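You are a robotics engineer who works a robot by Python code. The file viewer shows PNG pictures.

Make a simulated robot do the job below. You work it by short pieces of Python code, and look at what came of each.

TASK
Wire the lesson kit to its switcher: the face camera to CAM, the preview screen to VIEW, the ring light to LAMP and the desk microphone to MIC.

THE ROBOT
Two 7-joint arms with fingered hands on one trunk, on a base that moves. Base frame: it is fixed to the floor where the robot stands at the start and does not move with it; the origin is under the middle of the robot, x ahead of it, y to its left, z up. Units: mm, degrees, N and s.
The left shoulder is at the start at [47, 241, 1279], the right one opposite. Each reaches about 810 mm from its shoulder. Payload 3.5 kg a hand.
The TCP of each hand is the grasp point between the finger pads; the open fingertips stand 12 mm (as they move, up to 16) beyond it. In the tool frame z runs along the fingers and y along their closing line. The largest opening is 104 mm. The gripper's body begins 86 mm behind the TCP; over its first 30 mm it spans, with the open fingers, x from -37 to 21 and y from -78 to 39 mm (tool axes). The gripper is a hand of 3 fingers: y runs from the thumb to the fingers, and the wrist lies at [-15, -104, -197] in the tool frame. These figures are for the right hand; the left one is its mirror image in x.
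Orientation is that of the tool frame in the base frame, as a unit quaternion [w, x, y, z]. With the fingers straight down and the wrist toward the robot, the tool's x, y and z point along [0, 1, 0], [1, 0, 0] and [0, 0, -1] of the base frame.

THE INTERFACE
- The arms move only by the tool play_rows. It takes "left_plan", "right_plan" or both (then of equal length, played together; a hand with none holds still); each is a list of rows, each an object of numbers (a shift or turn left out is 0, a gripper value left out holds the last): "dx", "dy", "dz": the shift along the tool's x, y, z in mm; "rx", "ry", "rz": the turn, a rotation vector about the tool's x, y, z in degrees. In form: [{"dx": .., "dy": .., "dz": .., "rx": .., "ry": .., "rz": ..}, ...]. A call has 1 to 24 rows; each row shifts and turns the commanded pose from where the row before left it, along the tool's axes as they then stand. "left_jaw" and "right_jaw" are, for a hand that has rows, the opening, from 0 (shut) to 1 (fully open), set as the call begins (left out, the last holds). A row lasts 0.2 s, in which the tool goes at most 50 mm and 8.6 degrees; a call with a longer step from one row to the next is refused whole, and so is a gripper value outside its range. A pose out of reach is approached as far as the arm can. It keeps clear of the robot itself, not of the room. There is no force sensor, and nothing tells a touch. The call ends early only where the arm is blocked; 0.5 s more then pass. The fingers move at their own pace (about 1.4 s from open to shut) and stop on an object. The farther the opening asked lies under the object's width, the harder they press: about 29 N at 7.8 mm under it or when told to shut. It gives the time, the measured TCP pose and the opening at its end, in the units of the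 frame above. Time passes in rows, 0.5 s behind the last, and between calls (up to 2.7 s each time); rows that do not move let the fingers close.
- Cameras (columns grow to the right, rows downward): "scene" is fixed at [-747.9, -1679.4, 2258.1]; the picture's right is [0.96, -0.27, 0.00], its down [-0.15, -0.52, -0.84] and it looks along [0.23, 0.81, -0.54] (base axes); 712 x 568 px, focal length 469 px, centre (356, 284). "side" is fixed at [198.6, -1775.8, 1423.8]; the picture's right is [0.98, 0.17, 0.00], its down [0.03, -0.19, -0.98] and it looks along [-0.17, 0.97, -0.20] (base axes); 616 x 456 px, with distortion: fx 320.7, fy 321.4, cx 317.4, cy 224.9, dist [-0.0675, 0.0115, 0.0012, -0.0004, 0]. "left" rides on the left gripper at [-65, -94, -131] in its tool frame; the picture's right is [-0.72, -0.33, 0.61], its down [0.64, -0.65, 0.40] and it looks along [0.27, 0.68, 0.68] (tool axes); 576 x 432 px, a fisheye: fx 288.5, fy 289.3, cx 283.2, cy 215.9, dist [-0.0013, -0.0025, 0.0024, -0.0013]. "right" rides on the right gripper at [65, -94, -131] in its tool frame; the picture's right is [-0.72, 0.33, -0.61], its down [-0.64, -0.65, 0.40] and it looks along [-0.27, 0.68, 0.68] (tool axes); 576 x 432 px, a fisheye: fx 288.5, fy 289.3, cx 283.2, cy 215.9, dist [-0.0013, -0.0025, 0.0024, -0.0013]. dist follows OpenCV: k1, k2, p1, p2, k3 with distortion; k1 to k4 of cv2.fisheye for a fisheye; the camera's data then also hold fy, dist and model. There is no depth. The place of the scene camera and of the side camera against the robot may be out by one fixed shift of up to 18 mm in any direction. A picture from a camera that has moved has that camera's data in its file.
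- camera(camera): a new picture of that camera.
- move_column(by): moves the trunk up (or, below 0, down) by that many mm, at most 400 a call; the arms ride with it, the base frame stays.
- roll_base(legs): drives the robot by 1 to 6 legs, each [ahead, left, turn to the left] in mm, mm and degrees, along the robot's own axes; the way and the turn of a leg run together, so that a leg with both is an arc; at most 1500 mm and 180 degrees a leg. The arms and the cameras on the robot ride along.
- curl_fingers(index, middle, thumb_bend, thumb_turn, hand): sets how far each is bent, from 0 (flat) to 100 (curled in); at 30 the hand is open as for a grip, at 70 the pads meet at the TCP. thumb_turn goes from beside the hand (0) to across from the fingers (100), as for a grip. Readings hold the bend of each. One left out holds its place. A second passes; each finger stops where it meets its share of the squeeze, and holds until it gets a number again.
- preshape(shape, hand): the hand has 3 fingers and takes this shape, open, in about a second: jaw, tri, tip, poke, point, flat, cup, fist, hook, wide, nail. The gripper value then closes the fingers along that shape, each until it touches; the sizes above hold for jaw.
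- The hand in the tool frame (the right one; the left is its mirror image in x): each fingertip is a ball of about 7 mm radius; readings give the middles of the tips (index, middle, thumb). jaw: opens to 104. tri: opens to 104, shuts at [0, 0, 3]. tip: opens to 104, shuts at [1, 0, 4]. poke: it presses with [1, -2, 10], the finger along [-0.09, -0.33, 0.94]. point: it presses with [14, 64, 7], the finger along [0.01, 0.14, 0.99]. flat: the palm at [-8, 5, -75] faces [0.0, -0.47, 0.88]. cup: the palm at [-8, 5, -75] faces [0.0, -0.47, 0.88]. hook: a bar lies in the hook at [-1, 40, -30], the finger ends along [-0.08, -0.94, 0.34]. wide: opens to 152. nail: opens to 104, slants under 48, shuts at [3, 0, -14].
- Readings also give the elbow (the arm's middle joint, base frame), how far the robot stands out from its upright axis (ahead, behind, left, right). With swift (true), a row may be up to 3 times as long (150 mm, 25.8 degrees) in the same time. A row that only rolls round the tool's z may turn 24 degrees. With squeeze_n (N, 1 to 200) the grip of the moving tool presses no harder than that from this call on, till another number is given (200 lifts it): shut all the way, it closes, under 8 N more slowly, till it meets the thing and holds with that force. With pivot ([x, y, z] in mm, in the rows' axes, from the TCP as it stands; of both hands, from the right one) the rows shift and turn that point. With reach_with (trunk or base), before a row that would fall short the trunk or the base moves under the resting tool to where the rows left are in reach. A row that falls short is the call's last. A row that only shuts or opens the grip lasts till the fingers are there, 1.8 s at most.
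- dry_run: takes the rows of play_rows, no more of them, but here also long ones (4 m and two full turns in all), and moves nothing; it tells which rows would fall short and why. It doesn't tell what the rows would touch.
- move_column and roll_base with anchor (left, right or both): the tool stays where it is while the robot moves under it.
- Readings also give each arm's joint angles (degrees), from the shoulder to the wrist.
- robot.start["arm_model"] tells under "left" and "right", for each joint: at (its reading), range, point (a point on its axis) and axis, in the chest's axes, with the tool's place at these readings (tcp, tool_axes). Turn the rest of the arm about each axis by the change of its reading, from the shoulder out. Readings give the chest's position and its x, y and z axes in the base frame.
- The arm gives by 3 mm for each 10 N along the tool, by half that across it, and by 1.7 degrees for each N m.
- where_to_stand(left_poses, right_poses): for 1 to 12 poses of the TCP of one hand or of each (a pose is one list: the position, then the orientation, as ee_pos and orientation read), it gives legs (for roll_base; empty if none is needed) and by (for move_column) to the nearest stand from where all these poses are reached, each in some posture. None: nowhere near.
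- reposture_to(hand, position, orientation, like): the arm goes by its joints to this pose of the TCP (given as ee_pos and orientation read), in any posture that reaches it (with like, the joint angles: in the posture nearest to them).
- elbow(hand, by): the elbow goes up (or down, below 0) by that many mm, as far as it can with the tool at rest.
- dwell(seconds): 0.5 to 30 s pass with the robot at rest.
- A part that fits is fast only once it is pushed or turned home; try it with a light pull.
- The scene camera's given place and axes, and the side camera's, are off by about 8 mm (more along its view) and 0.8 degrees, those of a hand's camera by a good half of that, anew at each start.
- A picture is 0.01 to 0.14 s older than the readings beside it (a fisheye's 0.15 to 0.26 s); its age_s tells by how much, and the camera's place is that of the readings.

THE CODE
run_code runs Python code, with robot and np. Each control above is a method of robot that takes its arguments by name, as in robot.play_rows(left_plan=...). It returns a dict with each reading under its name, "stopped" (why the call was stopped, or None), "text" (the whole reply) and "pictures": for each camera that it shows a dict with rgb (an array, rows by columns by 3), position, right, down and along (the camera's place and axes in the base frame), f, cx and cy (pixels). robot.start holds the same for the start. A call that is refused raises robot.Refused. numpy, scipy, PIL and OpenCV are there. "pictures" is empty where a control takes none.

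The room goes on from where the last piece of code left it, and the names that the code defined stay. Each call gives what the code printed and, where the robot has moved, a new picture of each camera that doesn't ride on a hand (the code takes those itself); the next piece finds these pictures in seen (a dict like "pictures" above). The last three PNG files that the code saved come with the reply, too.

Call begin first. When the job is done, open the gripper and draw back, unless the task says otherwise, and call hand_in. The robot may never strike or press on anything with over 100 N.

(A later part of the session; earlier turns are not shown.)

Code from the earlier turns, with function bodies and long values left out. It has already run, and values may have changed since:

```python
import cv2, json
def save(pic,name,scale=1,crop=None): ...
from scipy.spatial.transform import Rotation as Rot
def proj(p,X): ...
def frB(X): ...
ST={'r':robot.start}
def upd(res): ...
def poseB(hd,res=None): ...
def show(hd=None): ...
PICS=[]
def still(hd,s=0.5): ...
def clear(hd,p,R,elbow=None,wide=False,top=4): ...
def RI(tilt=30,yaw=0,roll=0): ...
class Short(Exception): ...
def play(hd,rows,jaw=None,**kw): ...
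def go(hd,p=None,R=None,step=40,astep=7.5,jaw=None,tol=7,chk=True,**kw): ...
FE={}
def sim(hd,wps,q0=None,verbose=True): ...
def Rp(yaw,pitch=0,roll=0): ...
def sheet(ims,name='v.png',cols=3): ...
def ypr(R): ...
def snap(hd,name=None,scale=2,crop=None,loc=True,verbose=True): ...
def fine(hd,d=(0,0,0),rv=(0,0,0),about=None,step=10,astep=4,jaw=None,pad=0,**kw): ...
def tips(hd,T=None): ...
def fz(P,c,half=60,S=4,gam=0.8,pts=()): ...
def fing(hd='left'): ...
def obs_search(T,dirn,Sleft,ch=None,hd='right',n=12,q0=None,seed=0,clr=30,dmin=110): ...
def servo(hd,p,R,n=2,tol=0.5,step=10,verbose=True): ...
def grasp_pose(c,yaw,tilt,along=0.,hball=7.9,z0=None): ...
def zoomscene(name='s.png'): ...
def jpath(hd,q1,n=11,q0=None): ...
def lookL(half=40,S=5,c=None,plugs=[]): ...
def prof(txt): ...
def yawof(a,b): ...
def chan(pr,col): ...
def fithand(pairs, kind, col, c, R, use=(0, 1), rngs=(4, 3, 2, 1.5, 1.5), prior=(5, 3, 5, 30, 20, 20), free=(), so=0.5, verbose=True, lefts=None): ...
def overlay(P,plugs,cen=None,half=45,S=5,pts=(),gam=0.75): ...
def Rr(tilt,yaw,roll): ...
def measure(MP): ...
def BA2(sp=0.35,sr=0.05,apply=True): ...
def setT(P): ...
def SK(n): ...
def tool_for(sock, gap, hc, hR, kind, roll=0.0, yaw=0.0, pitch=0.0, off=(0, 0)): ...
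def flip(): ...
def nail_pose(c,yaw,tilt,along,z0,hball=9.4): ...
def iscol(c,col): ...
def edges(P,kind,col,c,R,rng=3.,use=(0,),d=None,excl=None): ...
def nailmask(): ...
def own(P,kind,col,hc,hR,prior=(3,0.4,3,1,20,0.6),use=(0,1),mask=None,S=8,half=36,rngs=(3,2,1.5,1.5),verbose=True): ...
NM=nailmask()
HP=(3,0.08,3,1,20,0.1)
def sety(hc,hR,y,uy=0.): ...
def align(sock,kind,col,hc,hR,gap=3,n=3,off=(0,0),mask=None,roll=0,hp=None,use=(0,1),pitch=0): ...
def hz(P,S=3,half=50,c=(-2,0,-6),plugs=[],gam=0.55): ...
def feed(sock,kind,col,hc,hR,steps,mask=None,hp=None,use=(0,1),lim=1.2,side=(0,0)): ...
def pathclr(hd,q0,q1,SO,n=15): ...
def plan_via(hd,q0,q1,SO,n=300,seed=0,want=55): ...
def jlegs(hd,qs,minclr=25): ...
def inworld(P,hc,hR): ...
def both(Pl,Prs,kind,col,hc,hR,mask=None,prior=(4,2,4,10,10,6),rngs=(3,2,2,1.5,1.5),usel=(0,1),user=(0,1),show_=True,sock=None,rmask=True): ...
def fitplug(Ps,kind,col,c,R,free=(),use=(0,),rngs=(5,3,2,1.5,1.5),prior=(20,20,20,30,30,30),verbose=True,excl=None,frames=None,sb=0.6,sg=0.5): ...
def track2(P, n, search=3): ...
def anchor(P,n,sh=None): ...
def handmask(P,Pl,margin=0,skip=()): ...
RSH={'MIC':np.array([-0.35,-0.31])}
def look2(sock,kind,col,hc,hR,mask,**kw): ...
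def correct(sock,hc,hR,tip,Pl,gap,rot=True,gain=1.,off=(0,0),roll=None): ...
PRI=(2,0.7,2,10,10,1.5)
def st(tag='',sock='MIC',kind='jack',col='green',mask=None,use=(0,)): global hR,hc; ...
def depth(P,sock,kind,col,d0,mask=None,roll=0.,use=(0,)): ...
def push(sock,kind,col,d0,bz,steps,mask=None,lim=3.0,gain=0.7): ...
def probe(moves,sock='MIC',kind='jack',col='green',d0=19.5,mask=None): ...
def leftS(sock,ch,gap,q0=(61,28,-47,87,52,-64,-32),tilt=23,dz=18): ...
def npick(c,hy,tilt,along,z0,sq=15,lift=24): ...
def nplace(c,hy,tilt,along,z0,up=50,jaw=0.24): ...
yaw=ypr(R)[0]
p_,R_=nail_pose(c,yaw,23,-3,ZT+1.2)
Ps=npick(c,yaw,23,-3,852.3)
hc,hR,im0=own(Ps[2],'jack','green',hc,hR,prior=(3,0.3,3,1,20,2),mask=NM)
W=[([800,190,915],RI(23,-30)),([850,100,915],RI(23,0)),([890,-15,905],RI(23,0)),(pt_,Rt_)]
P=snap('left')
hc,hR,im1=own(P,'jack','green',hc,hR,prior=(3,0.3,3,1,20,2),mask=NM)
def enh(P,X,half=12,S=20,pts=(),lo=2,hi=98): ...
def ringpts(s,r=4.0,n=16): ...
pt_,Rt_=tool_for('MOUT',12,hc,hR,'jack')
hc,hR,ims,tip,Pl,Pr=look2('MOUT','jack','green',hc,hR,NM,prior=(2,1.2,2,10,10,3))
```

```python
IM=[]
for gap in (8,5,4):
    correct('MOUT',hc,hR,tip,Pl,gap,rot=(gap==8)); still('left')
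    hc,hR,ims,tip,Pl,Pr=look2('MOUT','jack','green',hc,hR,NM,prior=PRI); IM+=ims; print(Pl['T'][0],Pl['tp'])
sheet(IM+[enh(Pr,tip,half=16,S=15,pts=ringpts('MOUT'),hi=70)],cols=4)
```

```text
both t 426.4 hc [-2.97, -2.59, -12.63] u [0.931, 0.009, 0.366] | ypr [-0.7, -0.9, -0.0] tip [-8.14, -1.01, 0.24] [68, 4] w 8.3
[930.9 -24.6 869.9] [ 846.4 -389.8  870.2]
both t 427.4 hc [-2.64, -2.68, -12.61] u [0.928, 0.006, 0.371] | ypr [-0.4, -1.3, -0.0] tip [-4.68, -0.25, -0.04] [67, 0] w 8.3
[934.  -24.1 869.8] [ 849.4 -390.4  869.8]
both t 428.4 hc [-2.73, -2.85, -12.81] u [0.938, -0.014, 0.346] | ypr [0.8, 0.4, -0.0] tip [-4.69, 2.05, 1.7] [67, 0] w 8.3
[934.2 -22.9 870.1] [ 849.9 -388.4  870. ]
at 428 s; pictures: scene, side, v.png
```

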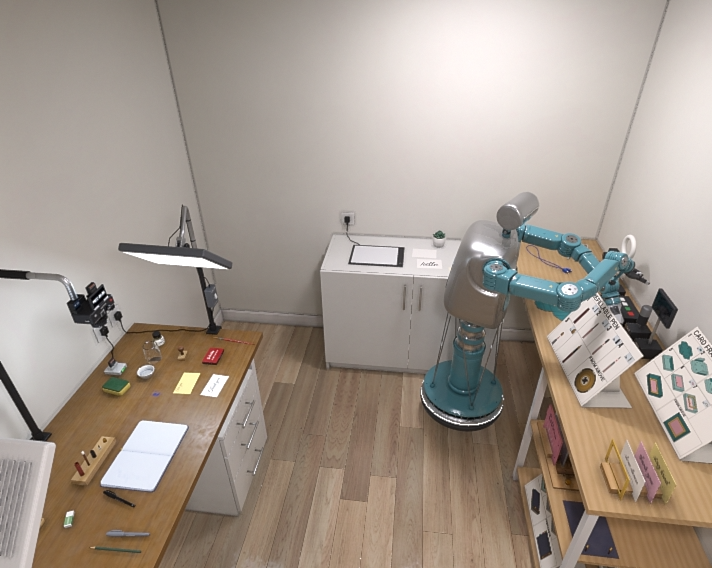

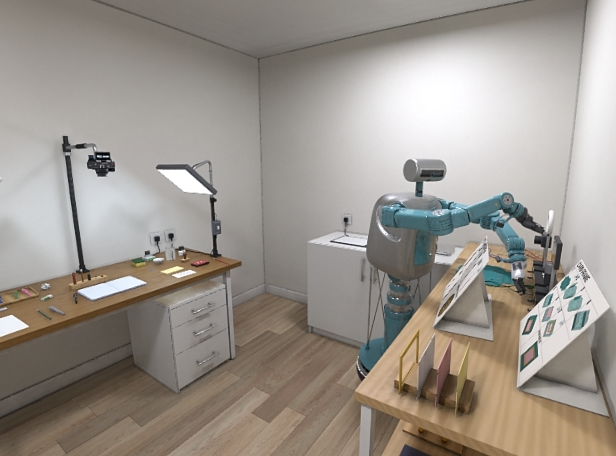

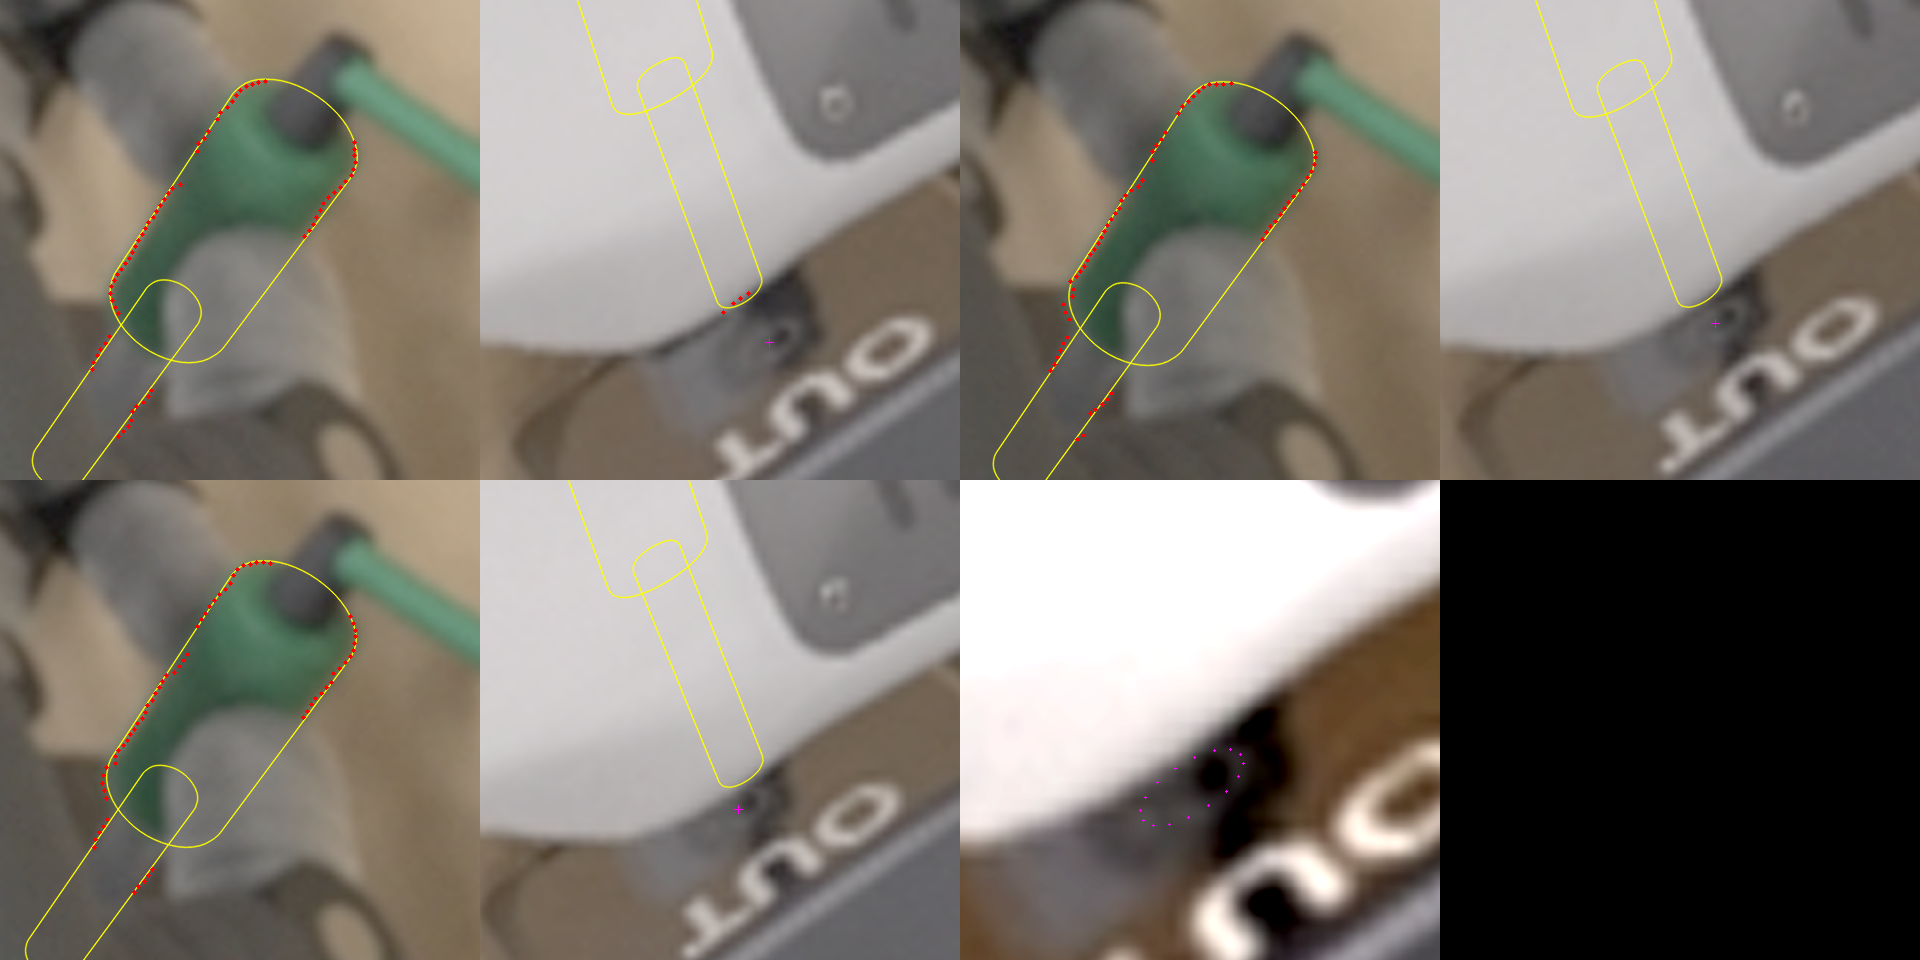

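```python
hc=np.array([-2.8,-2.6,-12.55]); hR=Rot.from_rotvec([0,-np.arcsin(0.36),0]).as_matrix()@np.diag([1,-1,-1.])
print(hR.round(2))
pairs=[]
for d in ([-38,0,0],[-10,0,12],[0,6,0],[10,-6,-12]):
    fine('left',d,step=10,pad=2); Pl=snap('left',verbose=False); Pr=snap('right',verbose=False); anchor(Pr,'MOUT',RSH['MOUT']); pairs.append((Pl,Pr))
IM=[]
for Pl,Pr in pairs:
    c1,R1,ims,tip=both(Pl,Pr,'jack','green',hc,hR,NM,prior=(2,1.5,2,10,10,4),sock='MOUT',rmask=False); IM.append(ims[1]); print('   tip in hand',(c1+R1[:,0]*44.25).round(2).tolist())
sheet(IM,cols=4)
```

```text
[[ 0.9  0.   0.4]
 [ 0.  -1.   0. ]
 [ 0.4  0.  -0.9]]
both t 432.4 hc [-2.63, -2.62, -12.59] u [0.939, -0.013, 0.344] | ypr [0.7, 0.4, 0.0] tip [-41.98, 1.02, 0.35] [64, 32] w 8.3
   tip in hand [38.91, -3.21, 2.65]
both t 432.4 hc [-2.78, -2.58, -12.55] u [0.937, -0.006, 0.35] | ypr [0.3, 0.1, -0.0] tip [-51.86, 0.91, 12.27] [63, 41] w 8.3
   tip in hand [38.67, -2.86, 2.94]
both t 432.4 hc [-3.37, -3.39, -13.66] u [0.93, 0.009, 0.367] | ypr [-0.6, -1.0, -0.0] tip [-52.3, 7.11, 13.37] [63, 38] w 8.3
   tip in hand [37.79, -2.98, 2.58]
both t 432.4 hc [-2.91, -3.13, -13.29] u [0.936, -0.001, 0.353] | ypr [-0.0, -0.2, 0.1] tip [-42.25, 1.2, 2.03] [62, 34] w 8.3
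   tip in hand [38.49, -3.2, 2.32]
at 432 s; pictures: scene, side, v.png
```

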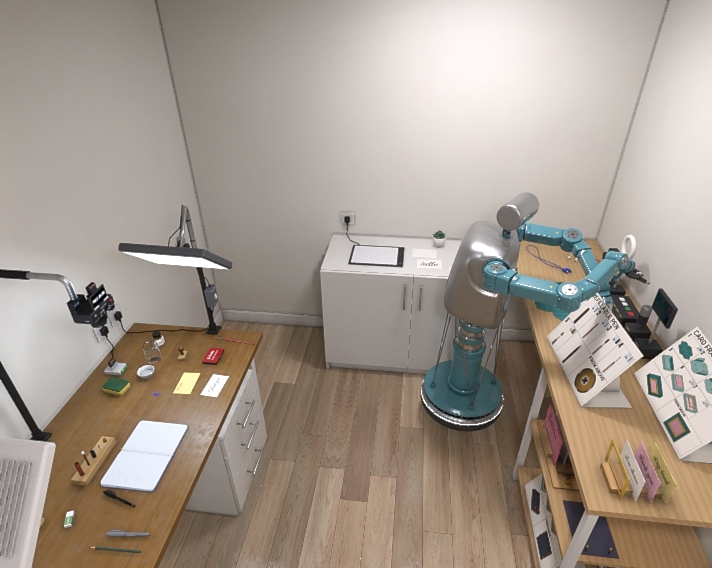

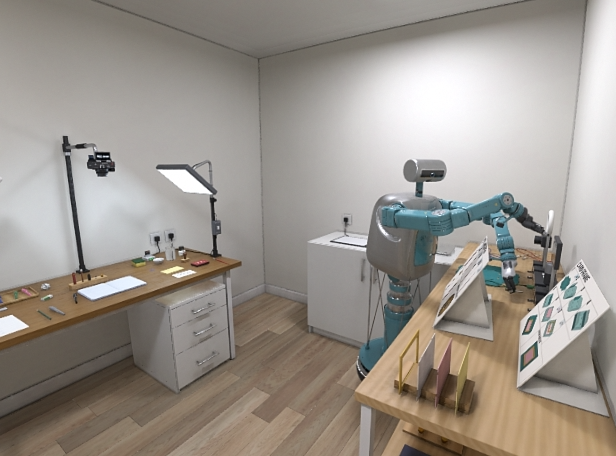

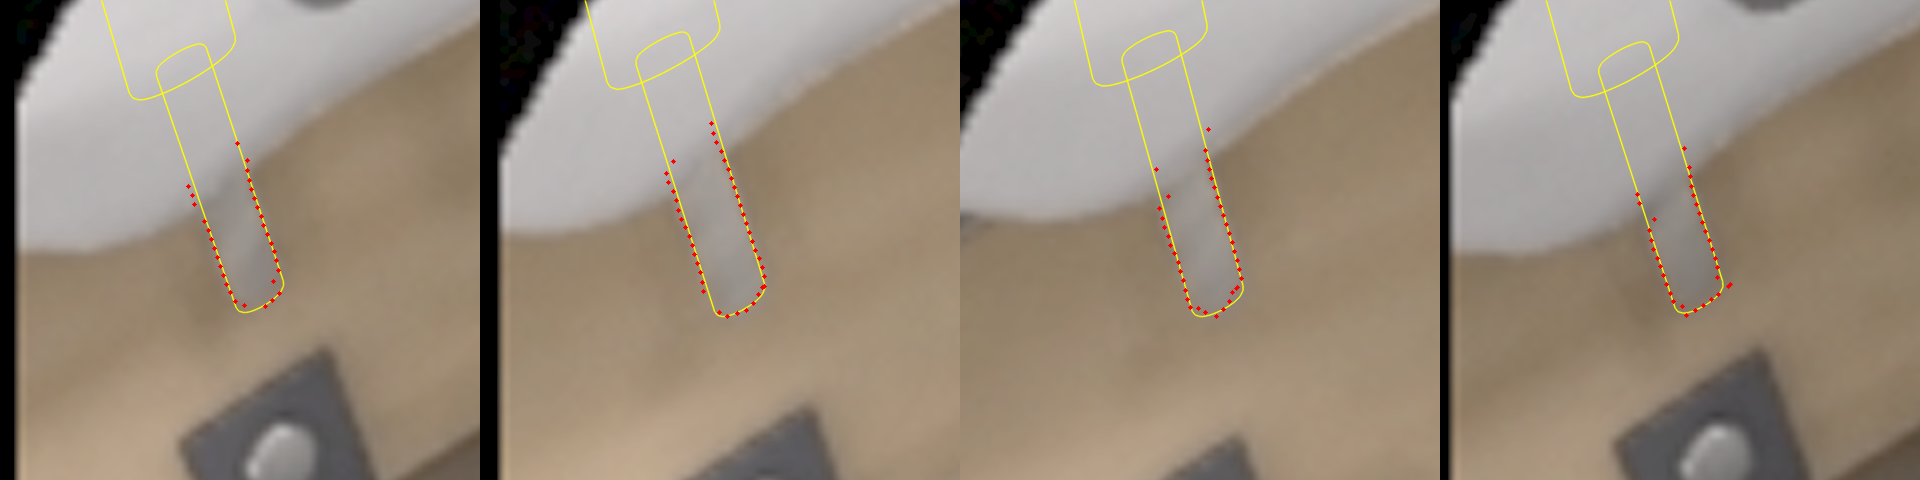

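```python
TH_hand=np.array([38.5,-3.05,2.6]); hR=Rot.from_rotvec([0,-np.arcsin(0.353),0]).as_matrix()@np.diag([1,-1,-1.]); hc=TH_hand-44.25*hR[:,0]
def creep(sock,th,steps,verbose=True):
    out=[]
    for s in steps:
        res=fine('left',s if np.ndim(s) else [s,0,0],step=4,pad=1); P=snap('left',verbose=False); e=P['T'][0]+P['T'][1]@th-SK(sock); out.append(e)
        if verbose: print(s,e.round(2).tolist(),len(P['obs']))
        if res['stopped']: raise Short(res['stopped'])
    return np.array(out),P
E,P=creep('MOUT',TH_hand,[(24,-1.1,-1.3),1.5,1.5,1.5,1.5]); e=E[:,1:].mean(0); print(e)
E,P=creep('MOUT',TH_hand,[(2,-e[0],-e[1]),1.2,1.2,1.2,1.2]); e=E[:,1:].mean(0); print(e)
```

```text
(24, -1.1, -1.3) [-18.0, -0.52, -0.57] 0
1.5 [-18.34, 0.07, -0.75] 0
1.5 [-15.78, 0.38, -0.66] 0
1.5 [-14.16, 0.49, 0.87] 0
1.5 [-13.04, -0.22, 0.44] 0
[ 0.  -0.1]
(2, np.float64(-0.039424604502877256), np.float64(0.13193172666792635)) [-11.12, -0.51, 0.18] 0
1.2 [-9.79, -0.64, 0.7] 0
1.2 [-8.75, 0.54, -0.61] 0
1.2 [-8.18, -0.92, -0.72] 0
1.2 [-7.01, -0.2, -0.38] 0
[-0.3 -0.2]
at 439 s; pictures: scene, side
```

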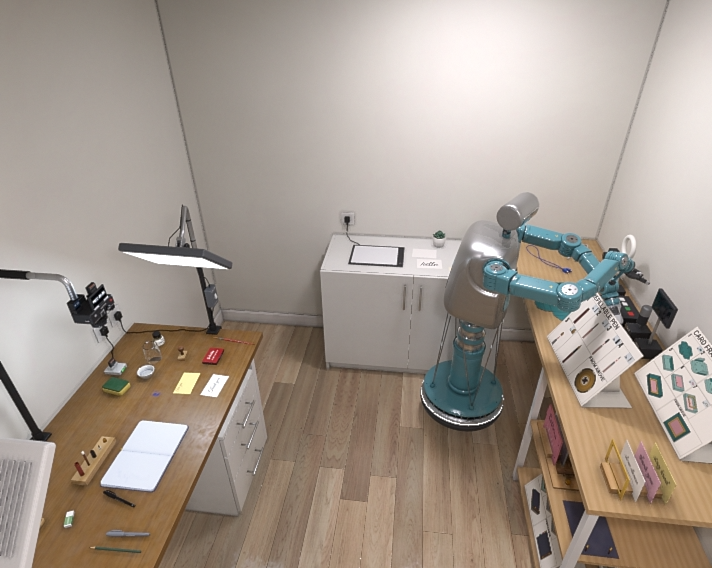

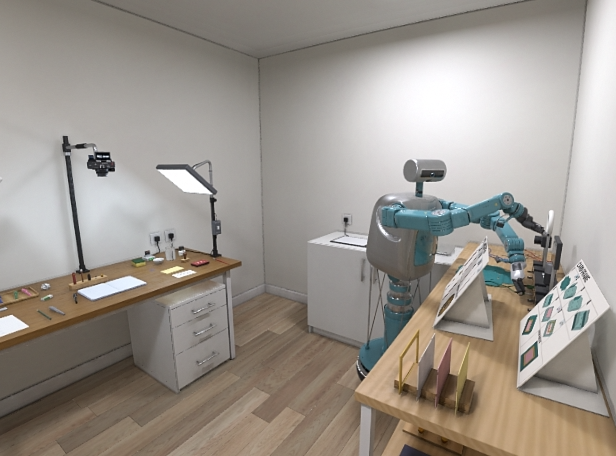

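```python
E,P=creep('MOUT',TH_hand,[(2,0.2,0.15),1.5,1.2]); print(E[:,1:].mean(0))
hc,hR,im=own(P,'jack','green',hc,hR,HP,mask=NM); hc0,hR0=hc.copy(),hR.copy()
hc,hR,ims,P=feed('MOUT','jack','green',hc,hR,[1.5]*6,mask=NM,lim=2.2)
sheet([hz(PICS[-len(ims)-2])]+ims,cols=4)
```

```text
(2, 0.2, 0.15) [-5.66, -0.16, 0.55] 0
1.5 [-3.46, 0.26, 0.04] 0
1.2 [-0.74, -0.66, -0.56] 0
[-0.2  0. ]
own 291 hc [-2.68, -3.05, -13.04] u [0.932, -0.0, 0.361] | world ypr [-0.0, -0.7, -0.0] tip [975.52, -22.1, 878.9] n 66
cmd 1.5 lag 0.69 slip 0.3 tip-sock [-0.05, -0.21, 0.42] ypr [0.0, -0.2, -0.1] hc [-2.95, -3.05, -13.16] uz 0.355 w 8.3 0
cmd 3.0 lag 0.7 slip 0.26 tip-sock [1.49, 0.17, 0.39] ypr [-0.1, -0.1, -0.1] hc [-2.92, -3.06, -13.14] uz 0.354 w 8.3 0
cmd 4.5 lag 0.22 slip 0.35 tip-sock [3.36, 0.31, 0.35] ypr [-0.0, 0.4, -0.1] hc [-3.0, -3.06, -13.19] uz 0.345 w 8.3 0
cmd 6.0 lag 1.42 slip 0.27 tip-sock [3.74, 1.24, 0.43] ypr [-0.0, 0.7, -0.1] hc [-2.91, -3.06, -13.19] uz 0.342 w 8.3 0
cmd 7.5 lag 1.34 slip 0.11 tip-sock [5.48, 0.31, 1.69] ypr [-0.0, 1.6, -0.1] hc [-2.75, -3.07, -13.14] uz 0.326 w 8.3 0
cmd 9.0 lag 0.68 slip 0.25 tip-sock [7.51, -0.1, 2.05] ypr [0.0, 1.7, -0.0] hc [-2.81, -3.07, -13.37] uz 0.322 w 8.3 0
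at 444 s; pictures: scene, side, v.png
```

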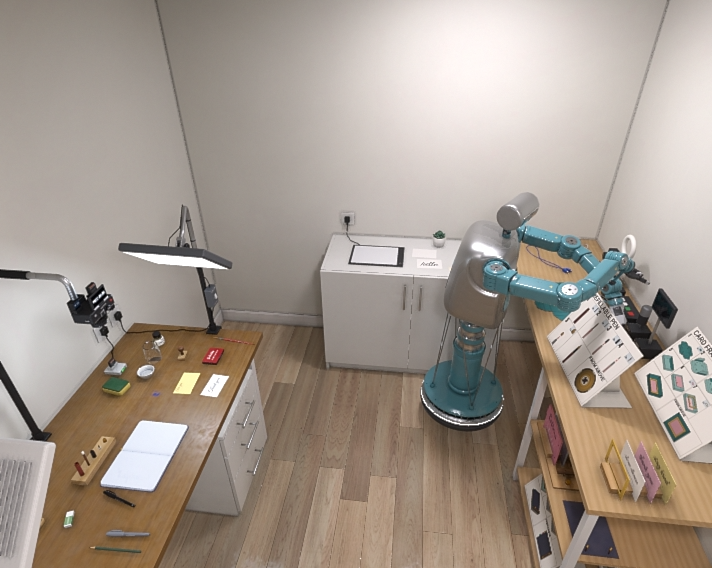

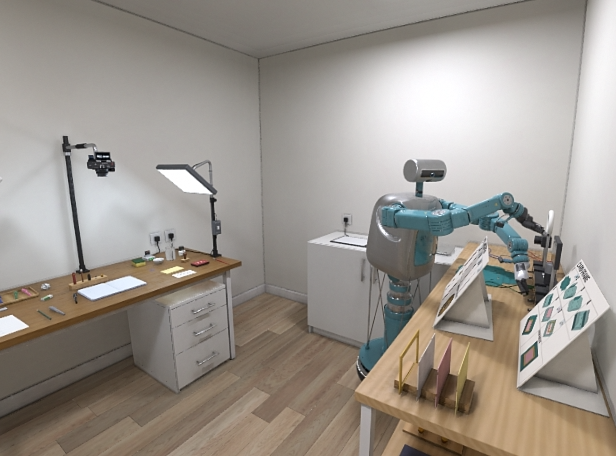

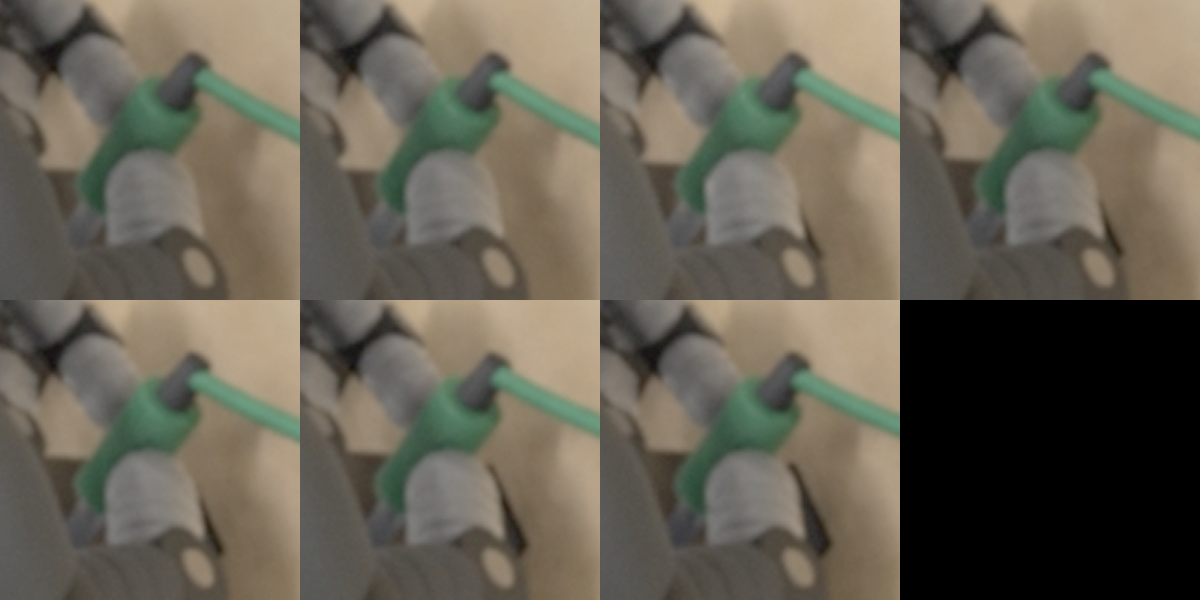

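```python
T0=np.mean([PICS[-i]['T'][0] for i in range(1,8)],0); print(T0)
hc,hR=hc0.copy(),hR0.copy()
d0,ims,P=push('MOUT','jack','green',7.5,T0[1:],[2,2,2,2,2],mask=NM,lim=3.5,gain=0.3)
sheet(ims,cols=5)
```

```text
[942.1 -24.4 868.7]
cmd 2 lag 0.51 depth 9.15 tcp [948.2, -25.2, 869.3] plug in hand [-2.7, -2.8, -13.2] fx [-3.1, -3.1] w 8.3 0
cmd 4 lag 1.34 depth 9.65 tcp [949.3, -25.3, 868.4] plug in hand [-3.3, -3.7, -13.6] fx [-3.1, -3.1] w 8.3 0
cmd 6 lag 2.75 depth 10.99 tcp [949.9, -25.0, 869.0] plug in hand [-2.7, -3.2, -13.0] fx [-3.9, -3.1] w 8.3 0
cmd 8 lag 2.96 depth 11.77 tcp [951.7, -25.2, 868.8] plug in hand [-3.6, -3.3, -13.5] fx [-4.7, -3.1] w 8.2 0
cmd 10 lag 3.22 depth 13.77 tcp [953.4, -24.2, 868.3] plug in hand [-3.5, -3.0, -13.2] fx [-4.7, -3.1] w 8.2 0
at 448 s; pictures: scene, side, v.png
```

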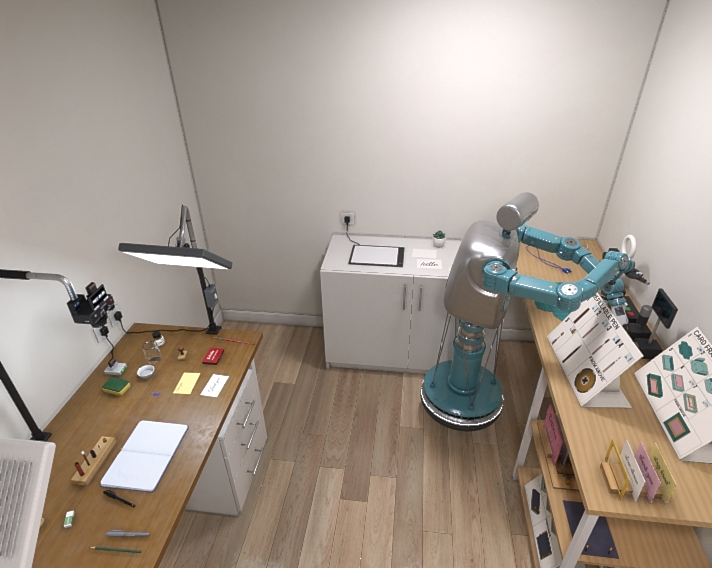

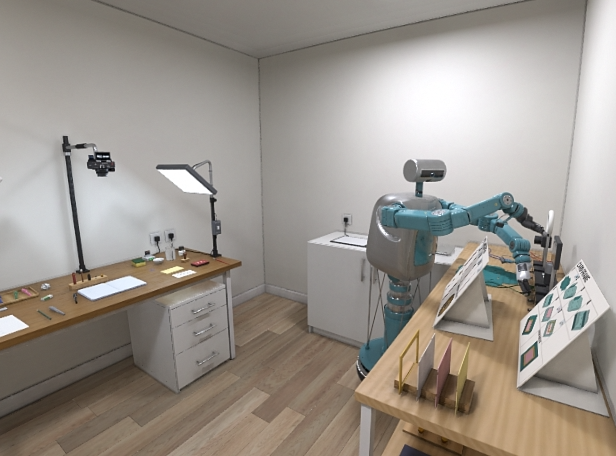

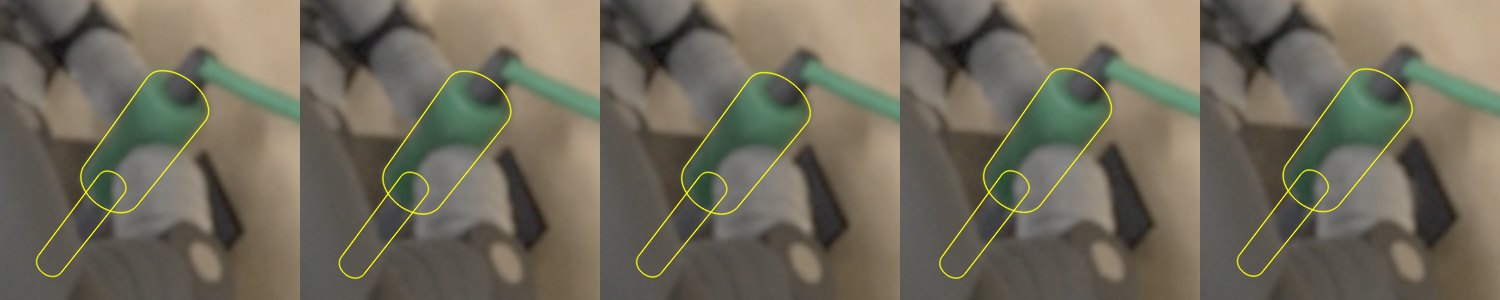

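```python
d0,ims,P=push('MOUT','jack','green',13.8,T0[1:],[2,2],mask=NM,lim=2.5,gain=0.5)
fine('left',[-3.5,-0.7,0],step=2,pad=1); play('left',[{}],jaw=0.24); still('left')
P=snap('left',verbose=False); d0,c,R=depth(P,'MOUT','jack','green',d0); print(d0); ims.append(overlay(P,[('jack',c,R)],half=50,S=3))
fine('left',[-14,0,26],step=8,pad=1); upd(robot.preshape(shape='tip',hand='left')); play('left',[{}],jaw=0.25); still('left')
P=snap('left',verbose=False); d0,c,R=depth(P,'MOUT','jack','green',d0); print(d0,c,ypr(R),P['T'][0]); ims.append(overlay(P,[('jack',c,R)],half=50,S=3))
sheet(ims,cols=4)
```

```text
cmd 2 lag -1.57 depth 17.33 tcp [957.0, -24.8, 869.1] plug in hand [-3.5, -3.0, -13.1] fx [-4.7, -3.1] w 8.2 0
cmd 4 lag 0.19 depth 17.97 tcp [957.3, -24.7, 869.9] plug in hand [-3.3, -2.7, -12.5] fx [-4.7, -3.1] w 8.6 0
17.60467902348921
18.00856149004221 [949.8 -21.5 879.8] [-1.5, 0.6, 0.0] [943.3 -24.5 895.1]
at 457 s; pictures: scene, side, v.png
```

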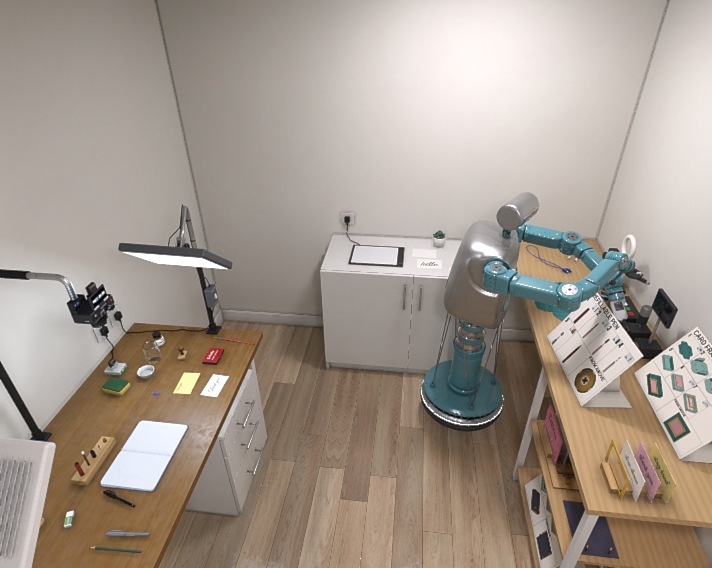

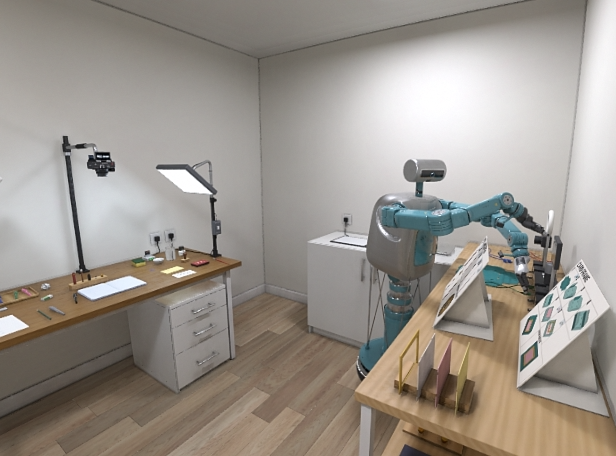

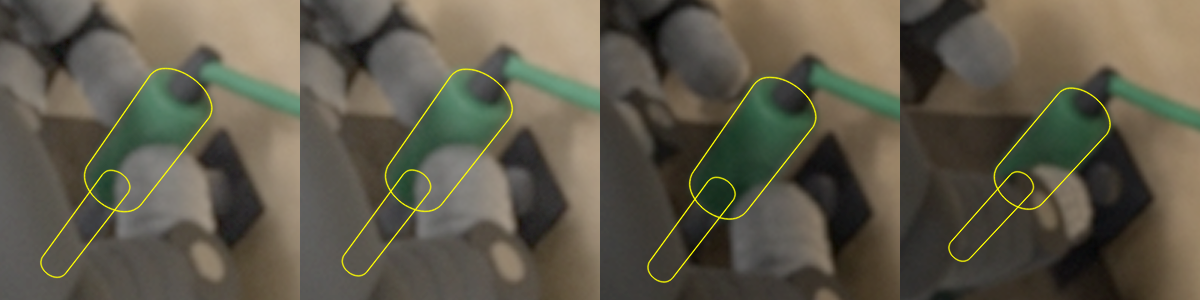

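```python
R_=RI(23,0); pt=np.array([946.3,-21.45,879.8])-R_@np.array([-0.2,-0.6,3.9])
print(pt, clear('left',pt+[14,0,0],R_)); sim('left',[(pt,R_),(pt+[14,0,0],R_)])
P=servo('left',pt,R_,n=1,tol=0.5)
E=[]
for i in range(3):
    fine('left',[0,0,0],pad=1); E.append(snap('left',verbose=False)['T'][0]-pt)
e=np.mean(E,0); print(np.round(E,1).tolist()); fine('left',-e,pad=2)
play('left',[{}],jaw=0.,squeeze_n=25); still('left'); fing()
P=snap('left'); d0,c,R=depth(P,'MOUT','jack','green',18); print(d0,c,ypr(R),P['T'][0], tips('left',P['T']))
T0=P['T'][0]; ims0=[overlay(P,[('jack',c,R)],cen=P['T'][0]+P['T'][1]@[0,0,-6.],half=50,S=3,gam=0.55)]
d0,ims,P=push('MOUT','jack','green',d0,(pt[1]+0.2,pt[2]-0.3),[2.5,2.5,2,2,2,2,2],lim=7.5,gain=0.4)
sheet(ims0+ims,cols=4)
```

```text
[945.  -22.1 883.5] [('micbox', (14, 11)), ('sw', (33, 9)), ('mic', (33, 8)), ('table', (39, 11))]
[945.  -22.1 883.5] err 0.0 q [  98.    4. -108.   58.   92.  -31.  -26.] el [ 753.  320. 1144.] worst [('micbox', (28, 11)), ('table', (45, 11))] end [('micbox', (28, 11)), ('table', (39, 11))] armgap 35
[959.  -22.1 883.5] err 0.0 q [  96.    2. -105.   52.   95.  -33.  -33.] el [ 751.  313. 1136.] worst [('micbox', (14, 11)), ('sw', (33, 9))] end [('micbox', (14, 11)), ('sw', (33, 9))] armgap 36
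  servo err [1.66, 2.48, -11.62] [-0.03, -2.38, 0.03] 0
  servo err [0.05, 0.36, -0.11] [0.19, 0.01, 0.01] 0
[[-0.1, -0.3, 0.1], [-0.2, -0.5, 0.2], [-0.3, -0.5, 0.2]]
tip [67.0, 100.0, 65.0, 100.0] [[-0.8, 9.1, 4.4], [7.3, -3.2, -56.5], [0.8, -13.1, 2.1]] 6.1
18.705387854229002 [950.5 -21.8 880.1] [0.3, -0.2, 0.0] [945.9 -22.9 883.1] [[946.9 -32.  878.7]
 [930.6 -19.5 937.9]
 [947.4  -9.8 881.4]]
cmd 2.5 lag 2.49 depth 18.16 tcp [945.9, -22.3, 882.4] plug in hand [2.7, -0.9, 4.1] fx [-0.8, 0.8] w 6.1 0
cmd 5.0 lag 4.07 depth 18.82 tcp [946.8, -22.2, 882.9] plug in hand [2.3, -0.7, 4.4] fx [-0.8, -1.3] w 6.1 0
cmd 7.0 lag 5.67 depth 17.94 tcp [947.2, -23.6, 881.8] plug in hand [1.6, -1.9, 2.7] fx [-0.8, -1.3] w 6.1 0
cmd 9.0 lag 6.55 depth 20.04 tcp [948.3, -22.7, 882.8] plug in hand [2.1, -1.2, 4.0] fx [-2.0, -1.3] w 6.1 0
cmd 11.0 lag 8.37 depth 20.39 tcp [948.5, -21.9, 882.8] plug in hand [2.2, -0.5, 4.2] fx [-2.0, -1.3] w 6.1 0
resistance
at 465 s; pictures: scene, side, v.png
```

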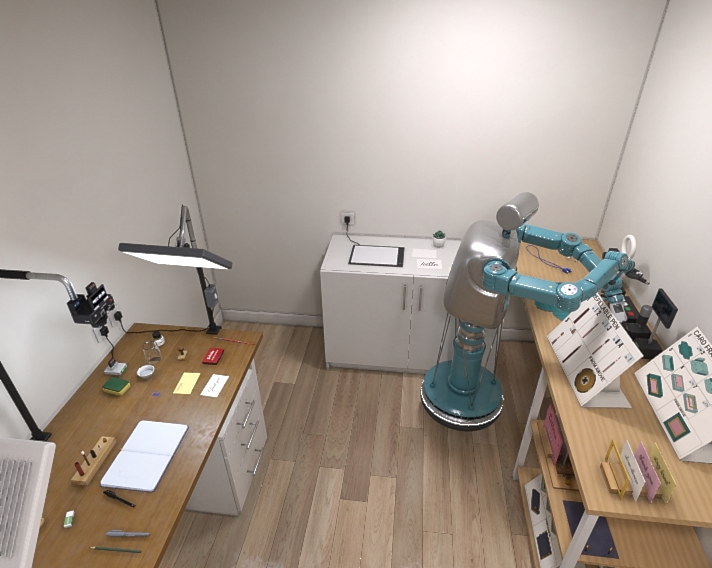

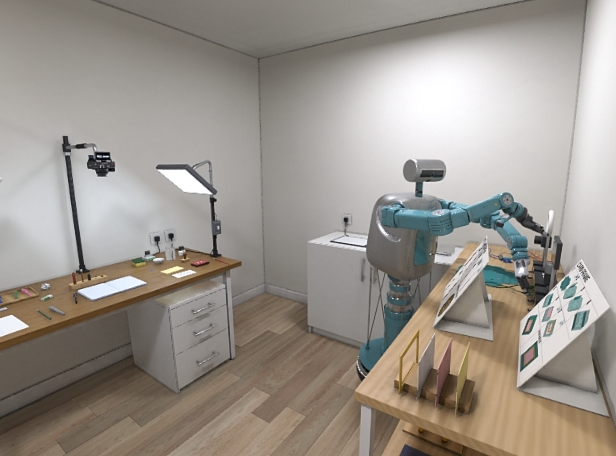

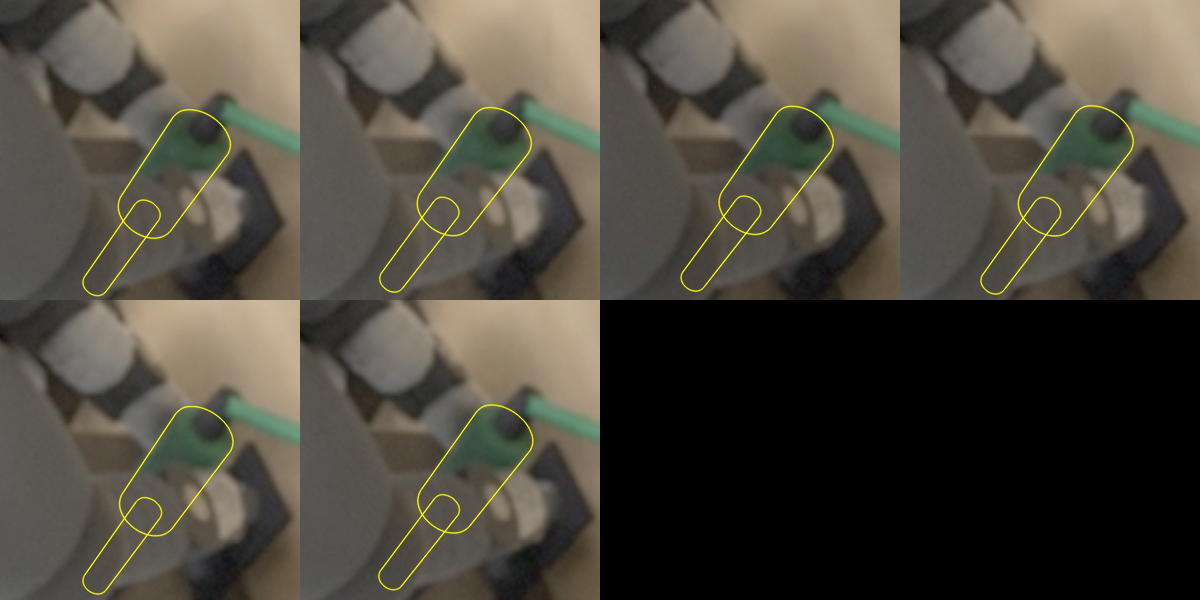

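```python
d0,ims=probe([(0,1,0),(0,0.5,0.8),(0.8,0,-0.8),(0.8,-0.5,0)],sock='MOUT',d0=20.5)
sheet(ims,cols=4)
```

```text
(0, 1, 0) depth 21.58 tcp [949.1, -21.9, 883.2] raw [949.9, -22.5, 883.5] rot [-0.2, 0.5, -0.4] f [[-2.0, 8.8, 3.3], [-1.3, -12.5, 1.5]] ypr [-0.4, 0.3, 0.0]
(0, 0.5, 0.8) depth 21.92 tcp [949.1, -21.7, 883.4] raw [950.0, -22.4, 883.7] rot [-0.2, 0.6, -0.4] f [[-2.0, 8.8, 3.3], [-0.9, -11.8, 1.9]] ypr [-0.4, 0.4, 0.0]
(0.8, 0, -0.8) depth 21.67 tcp [949.9, -22.1, 882.9] raw [950.3, -22.4, 883.5] rot [-0.3, 0.6, -0.4] f [[-2.0, 8.8, 3.3], [-1.9, -12.3, 1.6]] ypr [-0.4, 0.6, 0.0]
(0.8, -0.5, 0) depth 21.95 tcp [950.1, -22.7, 883.6] raw [949.7, -21.7, 883.1] rot [-0.2, 0.6, -0.4] f [[-2.0, 8.8, 3.3], [-1.5, -12.9, 2.5]] ypr [-0.0, -0.1, 0.0]
at 468 s; pictures: scene, side, v.png
```

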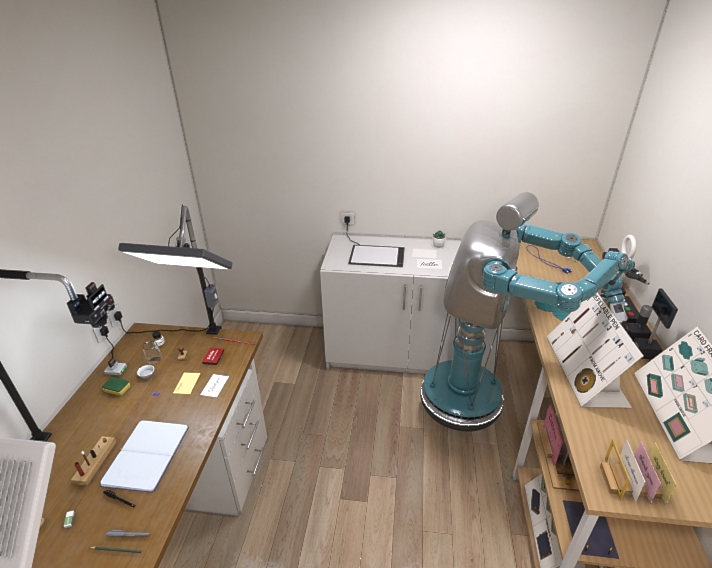

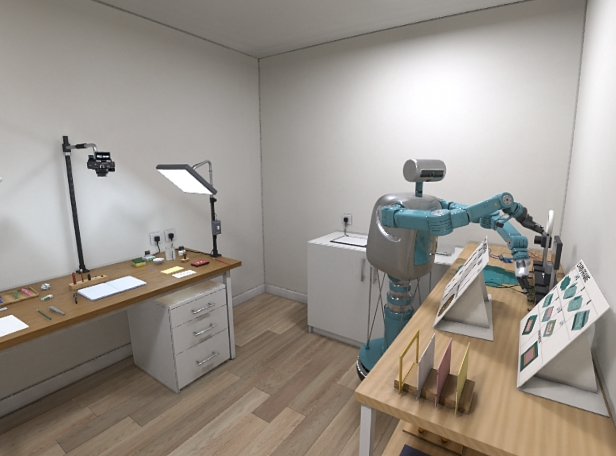

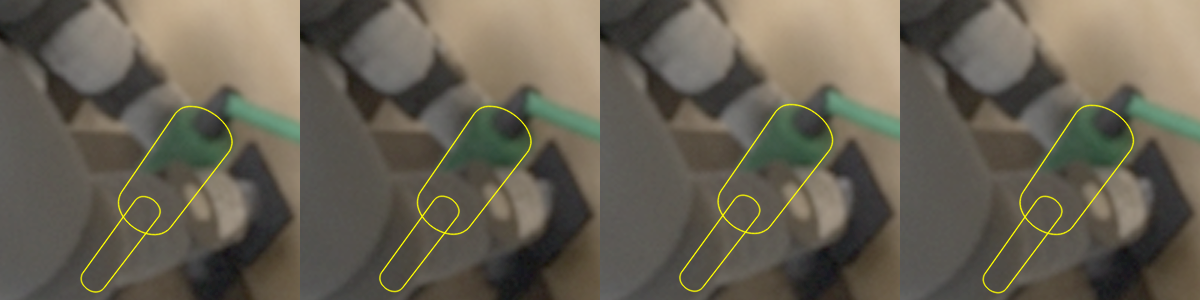

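```python
d0,ims=probe([(0,0,-1.5),(0,1.5,0),(0,0,-1),(0,1,0)],sock='MOUT',d0=22.5)
sheet(ims,cols=4)
```

```text
(0, 0, -1.5) depth 23.83 tcp [952.3, -21.9, 882.3] raw [952.1, -22.0, 882.1] rot [-0.2, 0.4, -0.4] f [[-2.0, 8.8, 3.3], [-1.0, -13.2, 2.0]] ypr [-1.1, 0.9, 0.0]
(0, 1.5, 0) depth 24.03 tcp [952.2, -21.5, 882.3] raw [951.9, -21.6, 882.1] rot [-0.2, 0.5, -0.3] f [[-2.0, 8.8, 3.3], [-0.4, -11.8, 2.3]] ypr [-1.3, 1.2, 0.0]
(0, 0, -1) depth 22.72 tcp [951.9, -22.1, 881.5] raw [952.0, -22.7, 881.7] rot [-0.3, 0.5, -0.4] f [[-2.0, 8.8, 3.3], [-0.4, -11.8, 2.3]] ypr [-1.9, 1.8, 0.0]
(0, 1, 0) depth 22.77 tcp [951.8, -22.0, 881.5] raw [951.9, -22.5, 881.6] rot [-0.4, 0.5, -0.4] f [[-2.2, 9.9, 4.7], [-0.4, -11.8, 2.3]] ypr [-1.6, 1.5, 0.0]
at 470 s; pictures: scene, side, v.png
```

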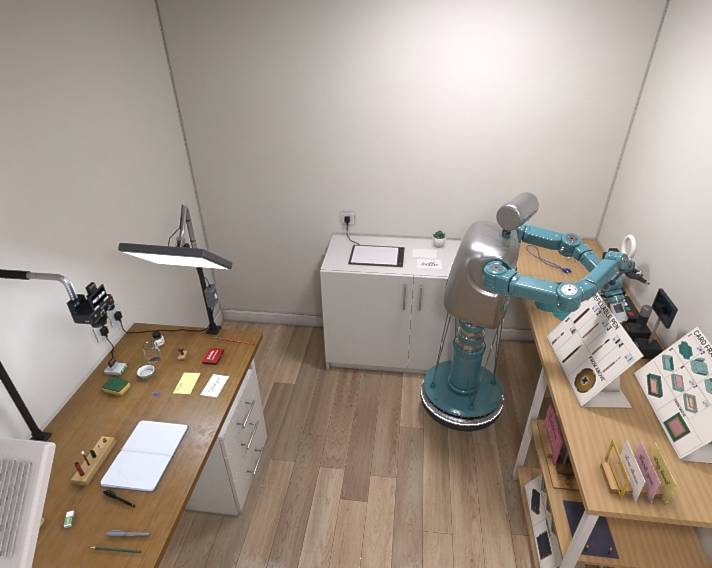

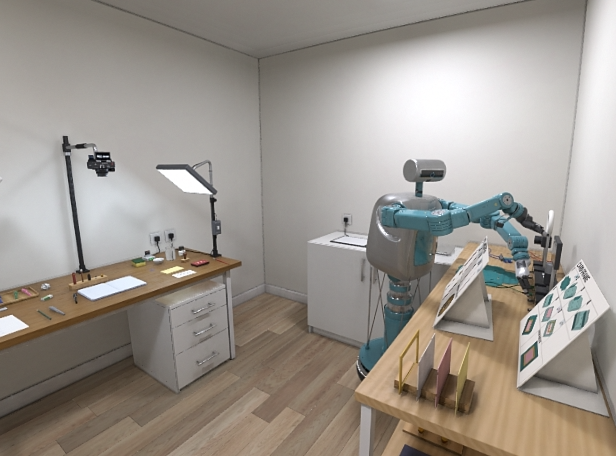

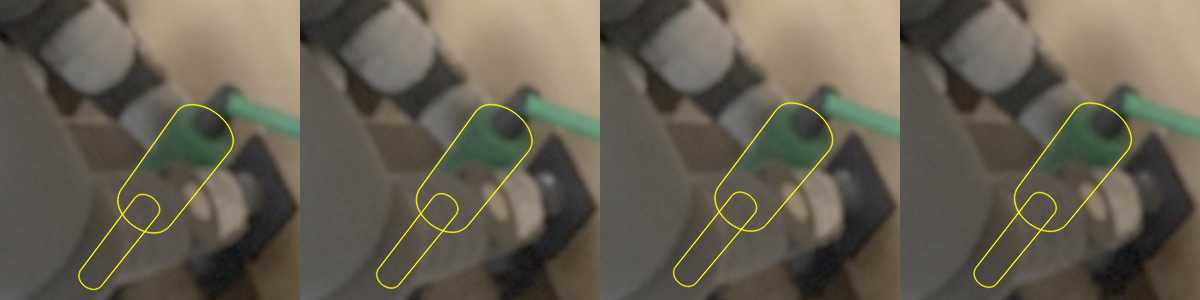

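```python
def probe2(moves,sock,kind,col,d0,mask=None):
    ims=[]; al=snap('left',verbose=False)['T'][0][0]
    for m in moves:
        res=fine('left',m,step=1.5,pad=1); P=snap('left',verbose=False); d0,c,R=depth(P,sock,kind,col,d0+P['T'][0][0]-al,mask); al=P['T'][0][0]
        print(m,'depth',round(d0,2),'tcp',P['T'][0].round(1).tolist(),'rot',np.degrees(Rot.from_matrix(P['T'][1]@R_.T).as_rotvec()).round(1).tolist(),'f',np.array(ST['r']['left_fingertips'])[[0,2]].tolist(),len(P['obs']))
        ims.append(overlay(P,[(kind,c,R)],cen=P['T'][0]+P['T'][1]@[0,0,-6.],half=50,S=3,gam=0.55))
        if res['stopped']: break
    return d0,ims
d0,ims=probe2([(1.5,-1,0.8),(1.5,0,0),(1.5,0,0),(1.5,0,0),(1.5,0,0),(1.5,0,0)],'MOUT','jack','green',23.5)
sheet(ims,cols=3)
```

```text
(1.5, -1, 0.8) depth 23.34 tcp [952.1, -22.0, 881.8] rot [-0.4, 0.5, -0.4] f [[-2.2, 9.9, 4.7], [-0.4, -11.8, 2.3]] 0
(1.5, 0, 0) depth 23.58 tcp [952.1, -21.4, 882.0] rot [-0.3, 0.5, -0.4] f [[-2.2, 9.9, 4.7], [-0.4, -11.8, 2.3]] 0
(1.5, 0, 0) depth 26.39 tcp [954.9, -21.7, 882.9] rot [-0.3, 0.5, -0.4] f [[-2.2, 9.9, 4.7], [-0.4, -11.8, 2.3]] 0
(1.5, 0, 0) depth 27.02 tcp [955.5, -21.5, 882.1] rot [-0.3, 0.5, -0.4] f [[-2.2, 9.9, 4.7], [-0.4, -11.8, 2.3]] 0
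(1.5, 0, 0) depth 29.1 tcp [957.3, -21.4, 882.5] rot [-0.3, 0.6, -0.4] f [[-2.2, 9.9, 4.7], [-0.4, -11.8, 2.3]] 0
(1.5, 0, 0) depth 30.98 tcp [959.3, -21.5, 882.8] rot [-0.3, 0.7, -0.4] f [[-2.2, 9.9, 4.7], [-0.4, -11.8, 2.3]] 0
at 473 s; pictures: scene, side, v.png
```

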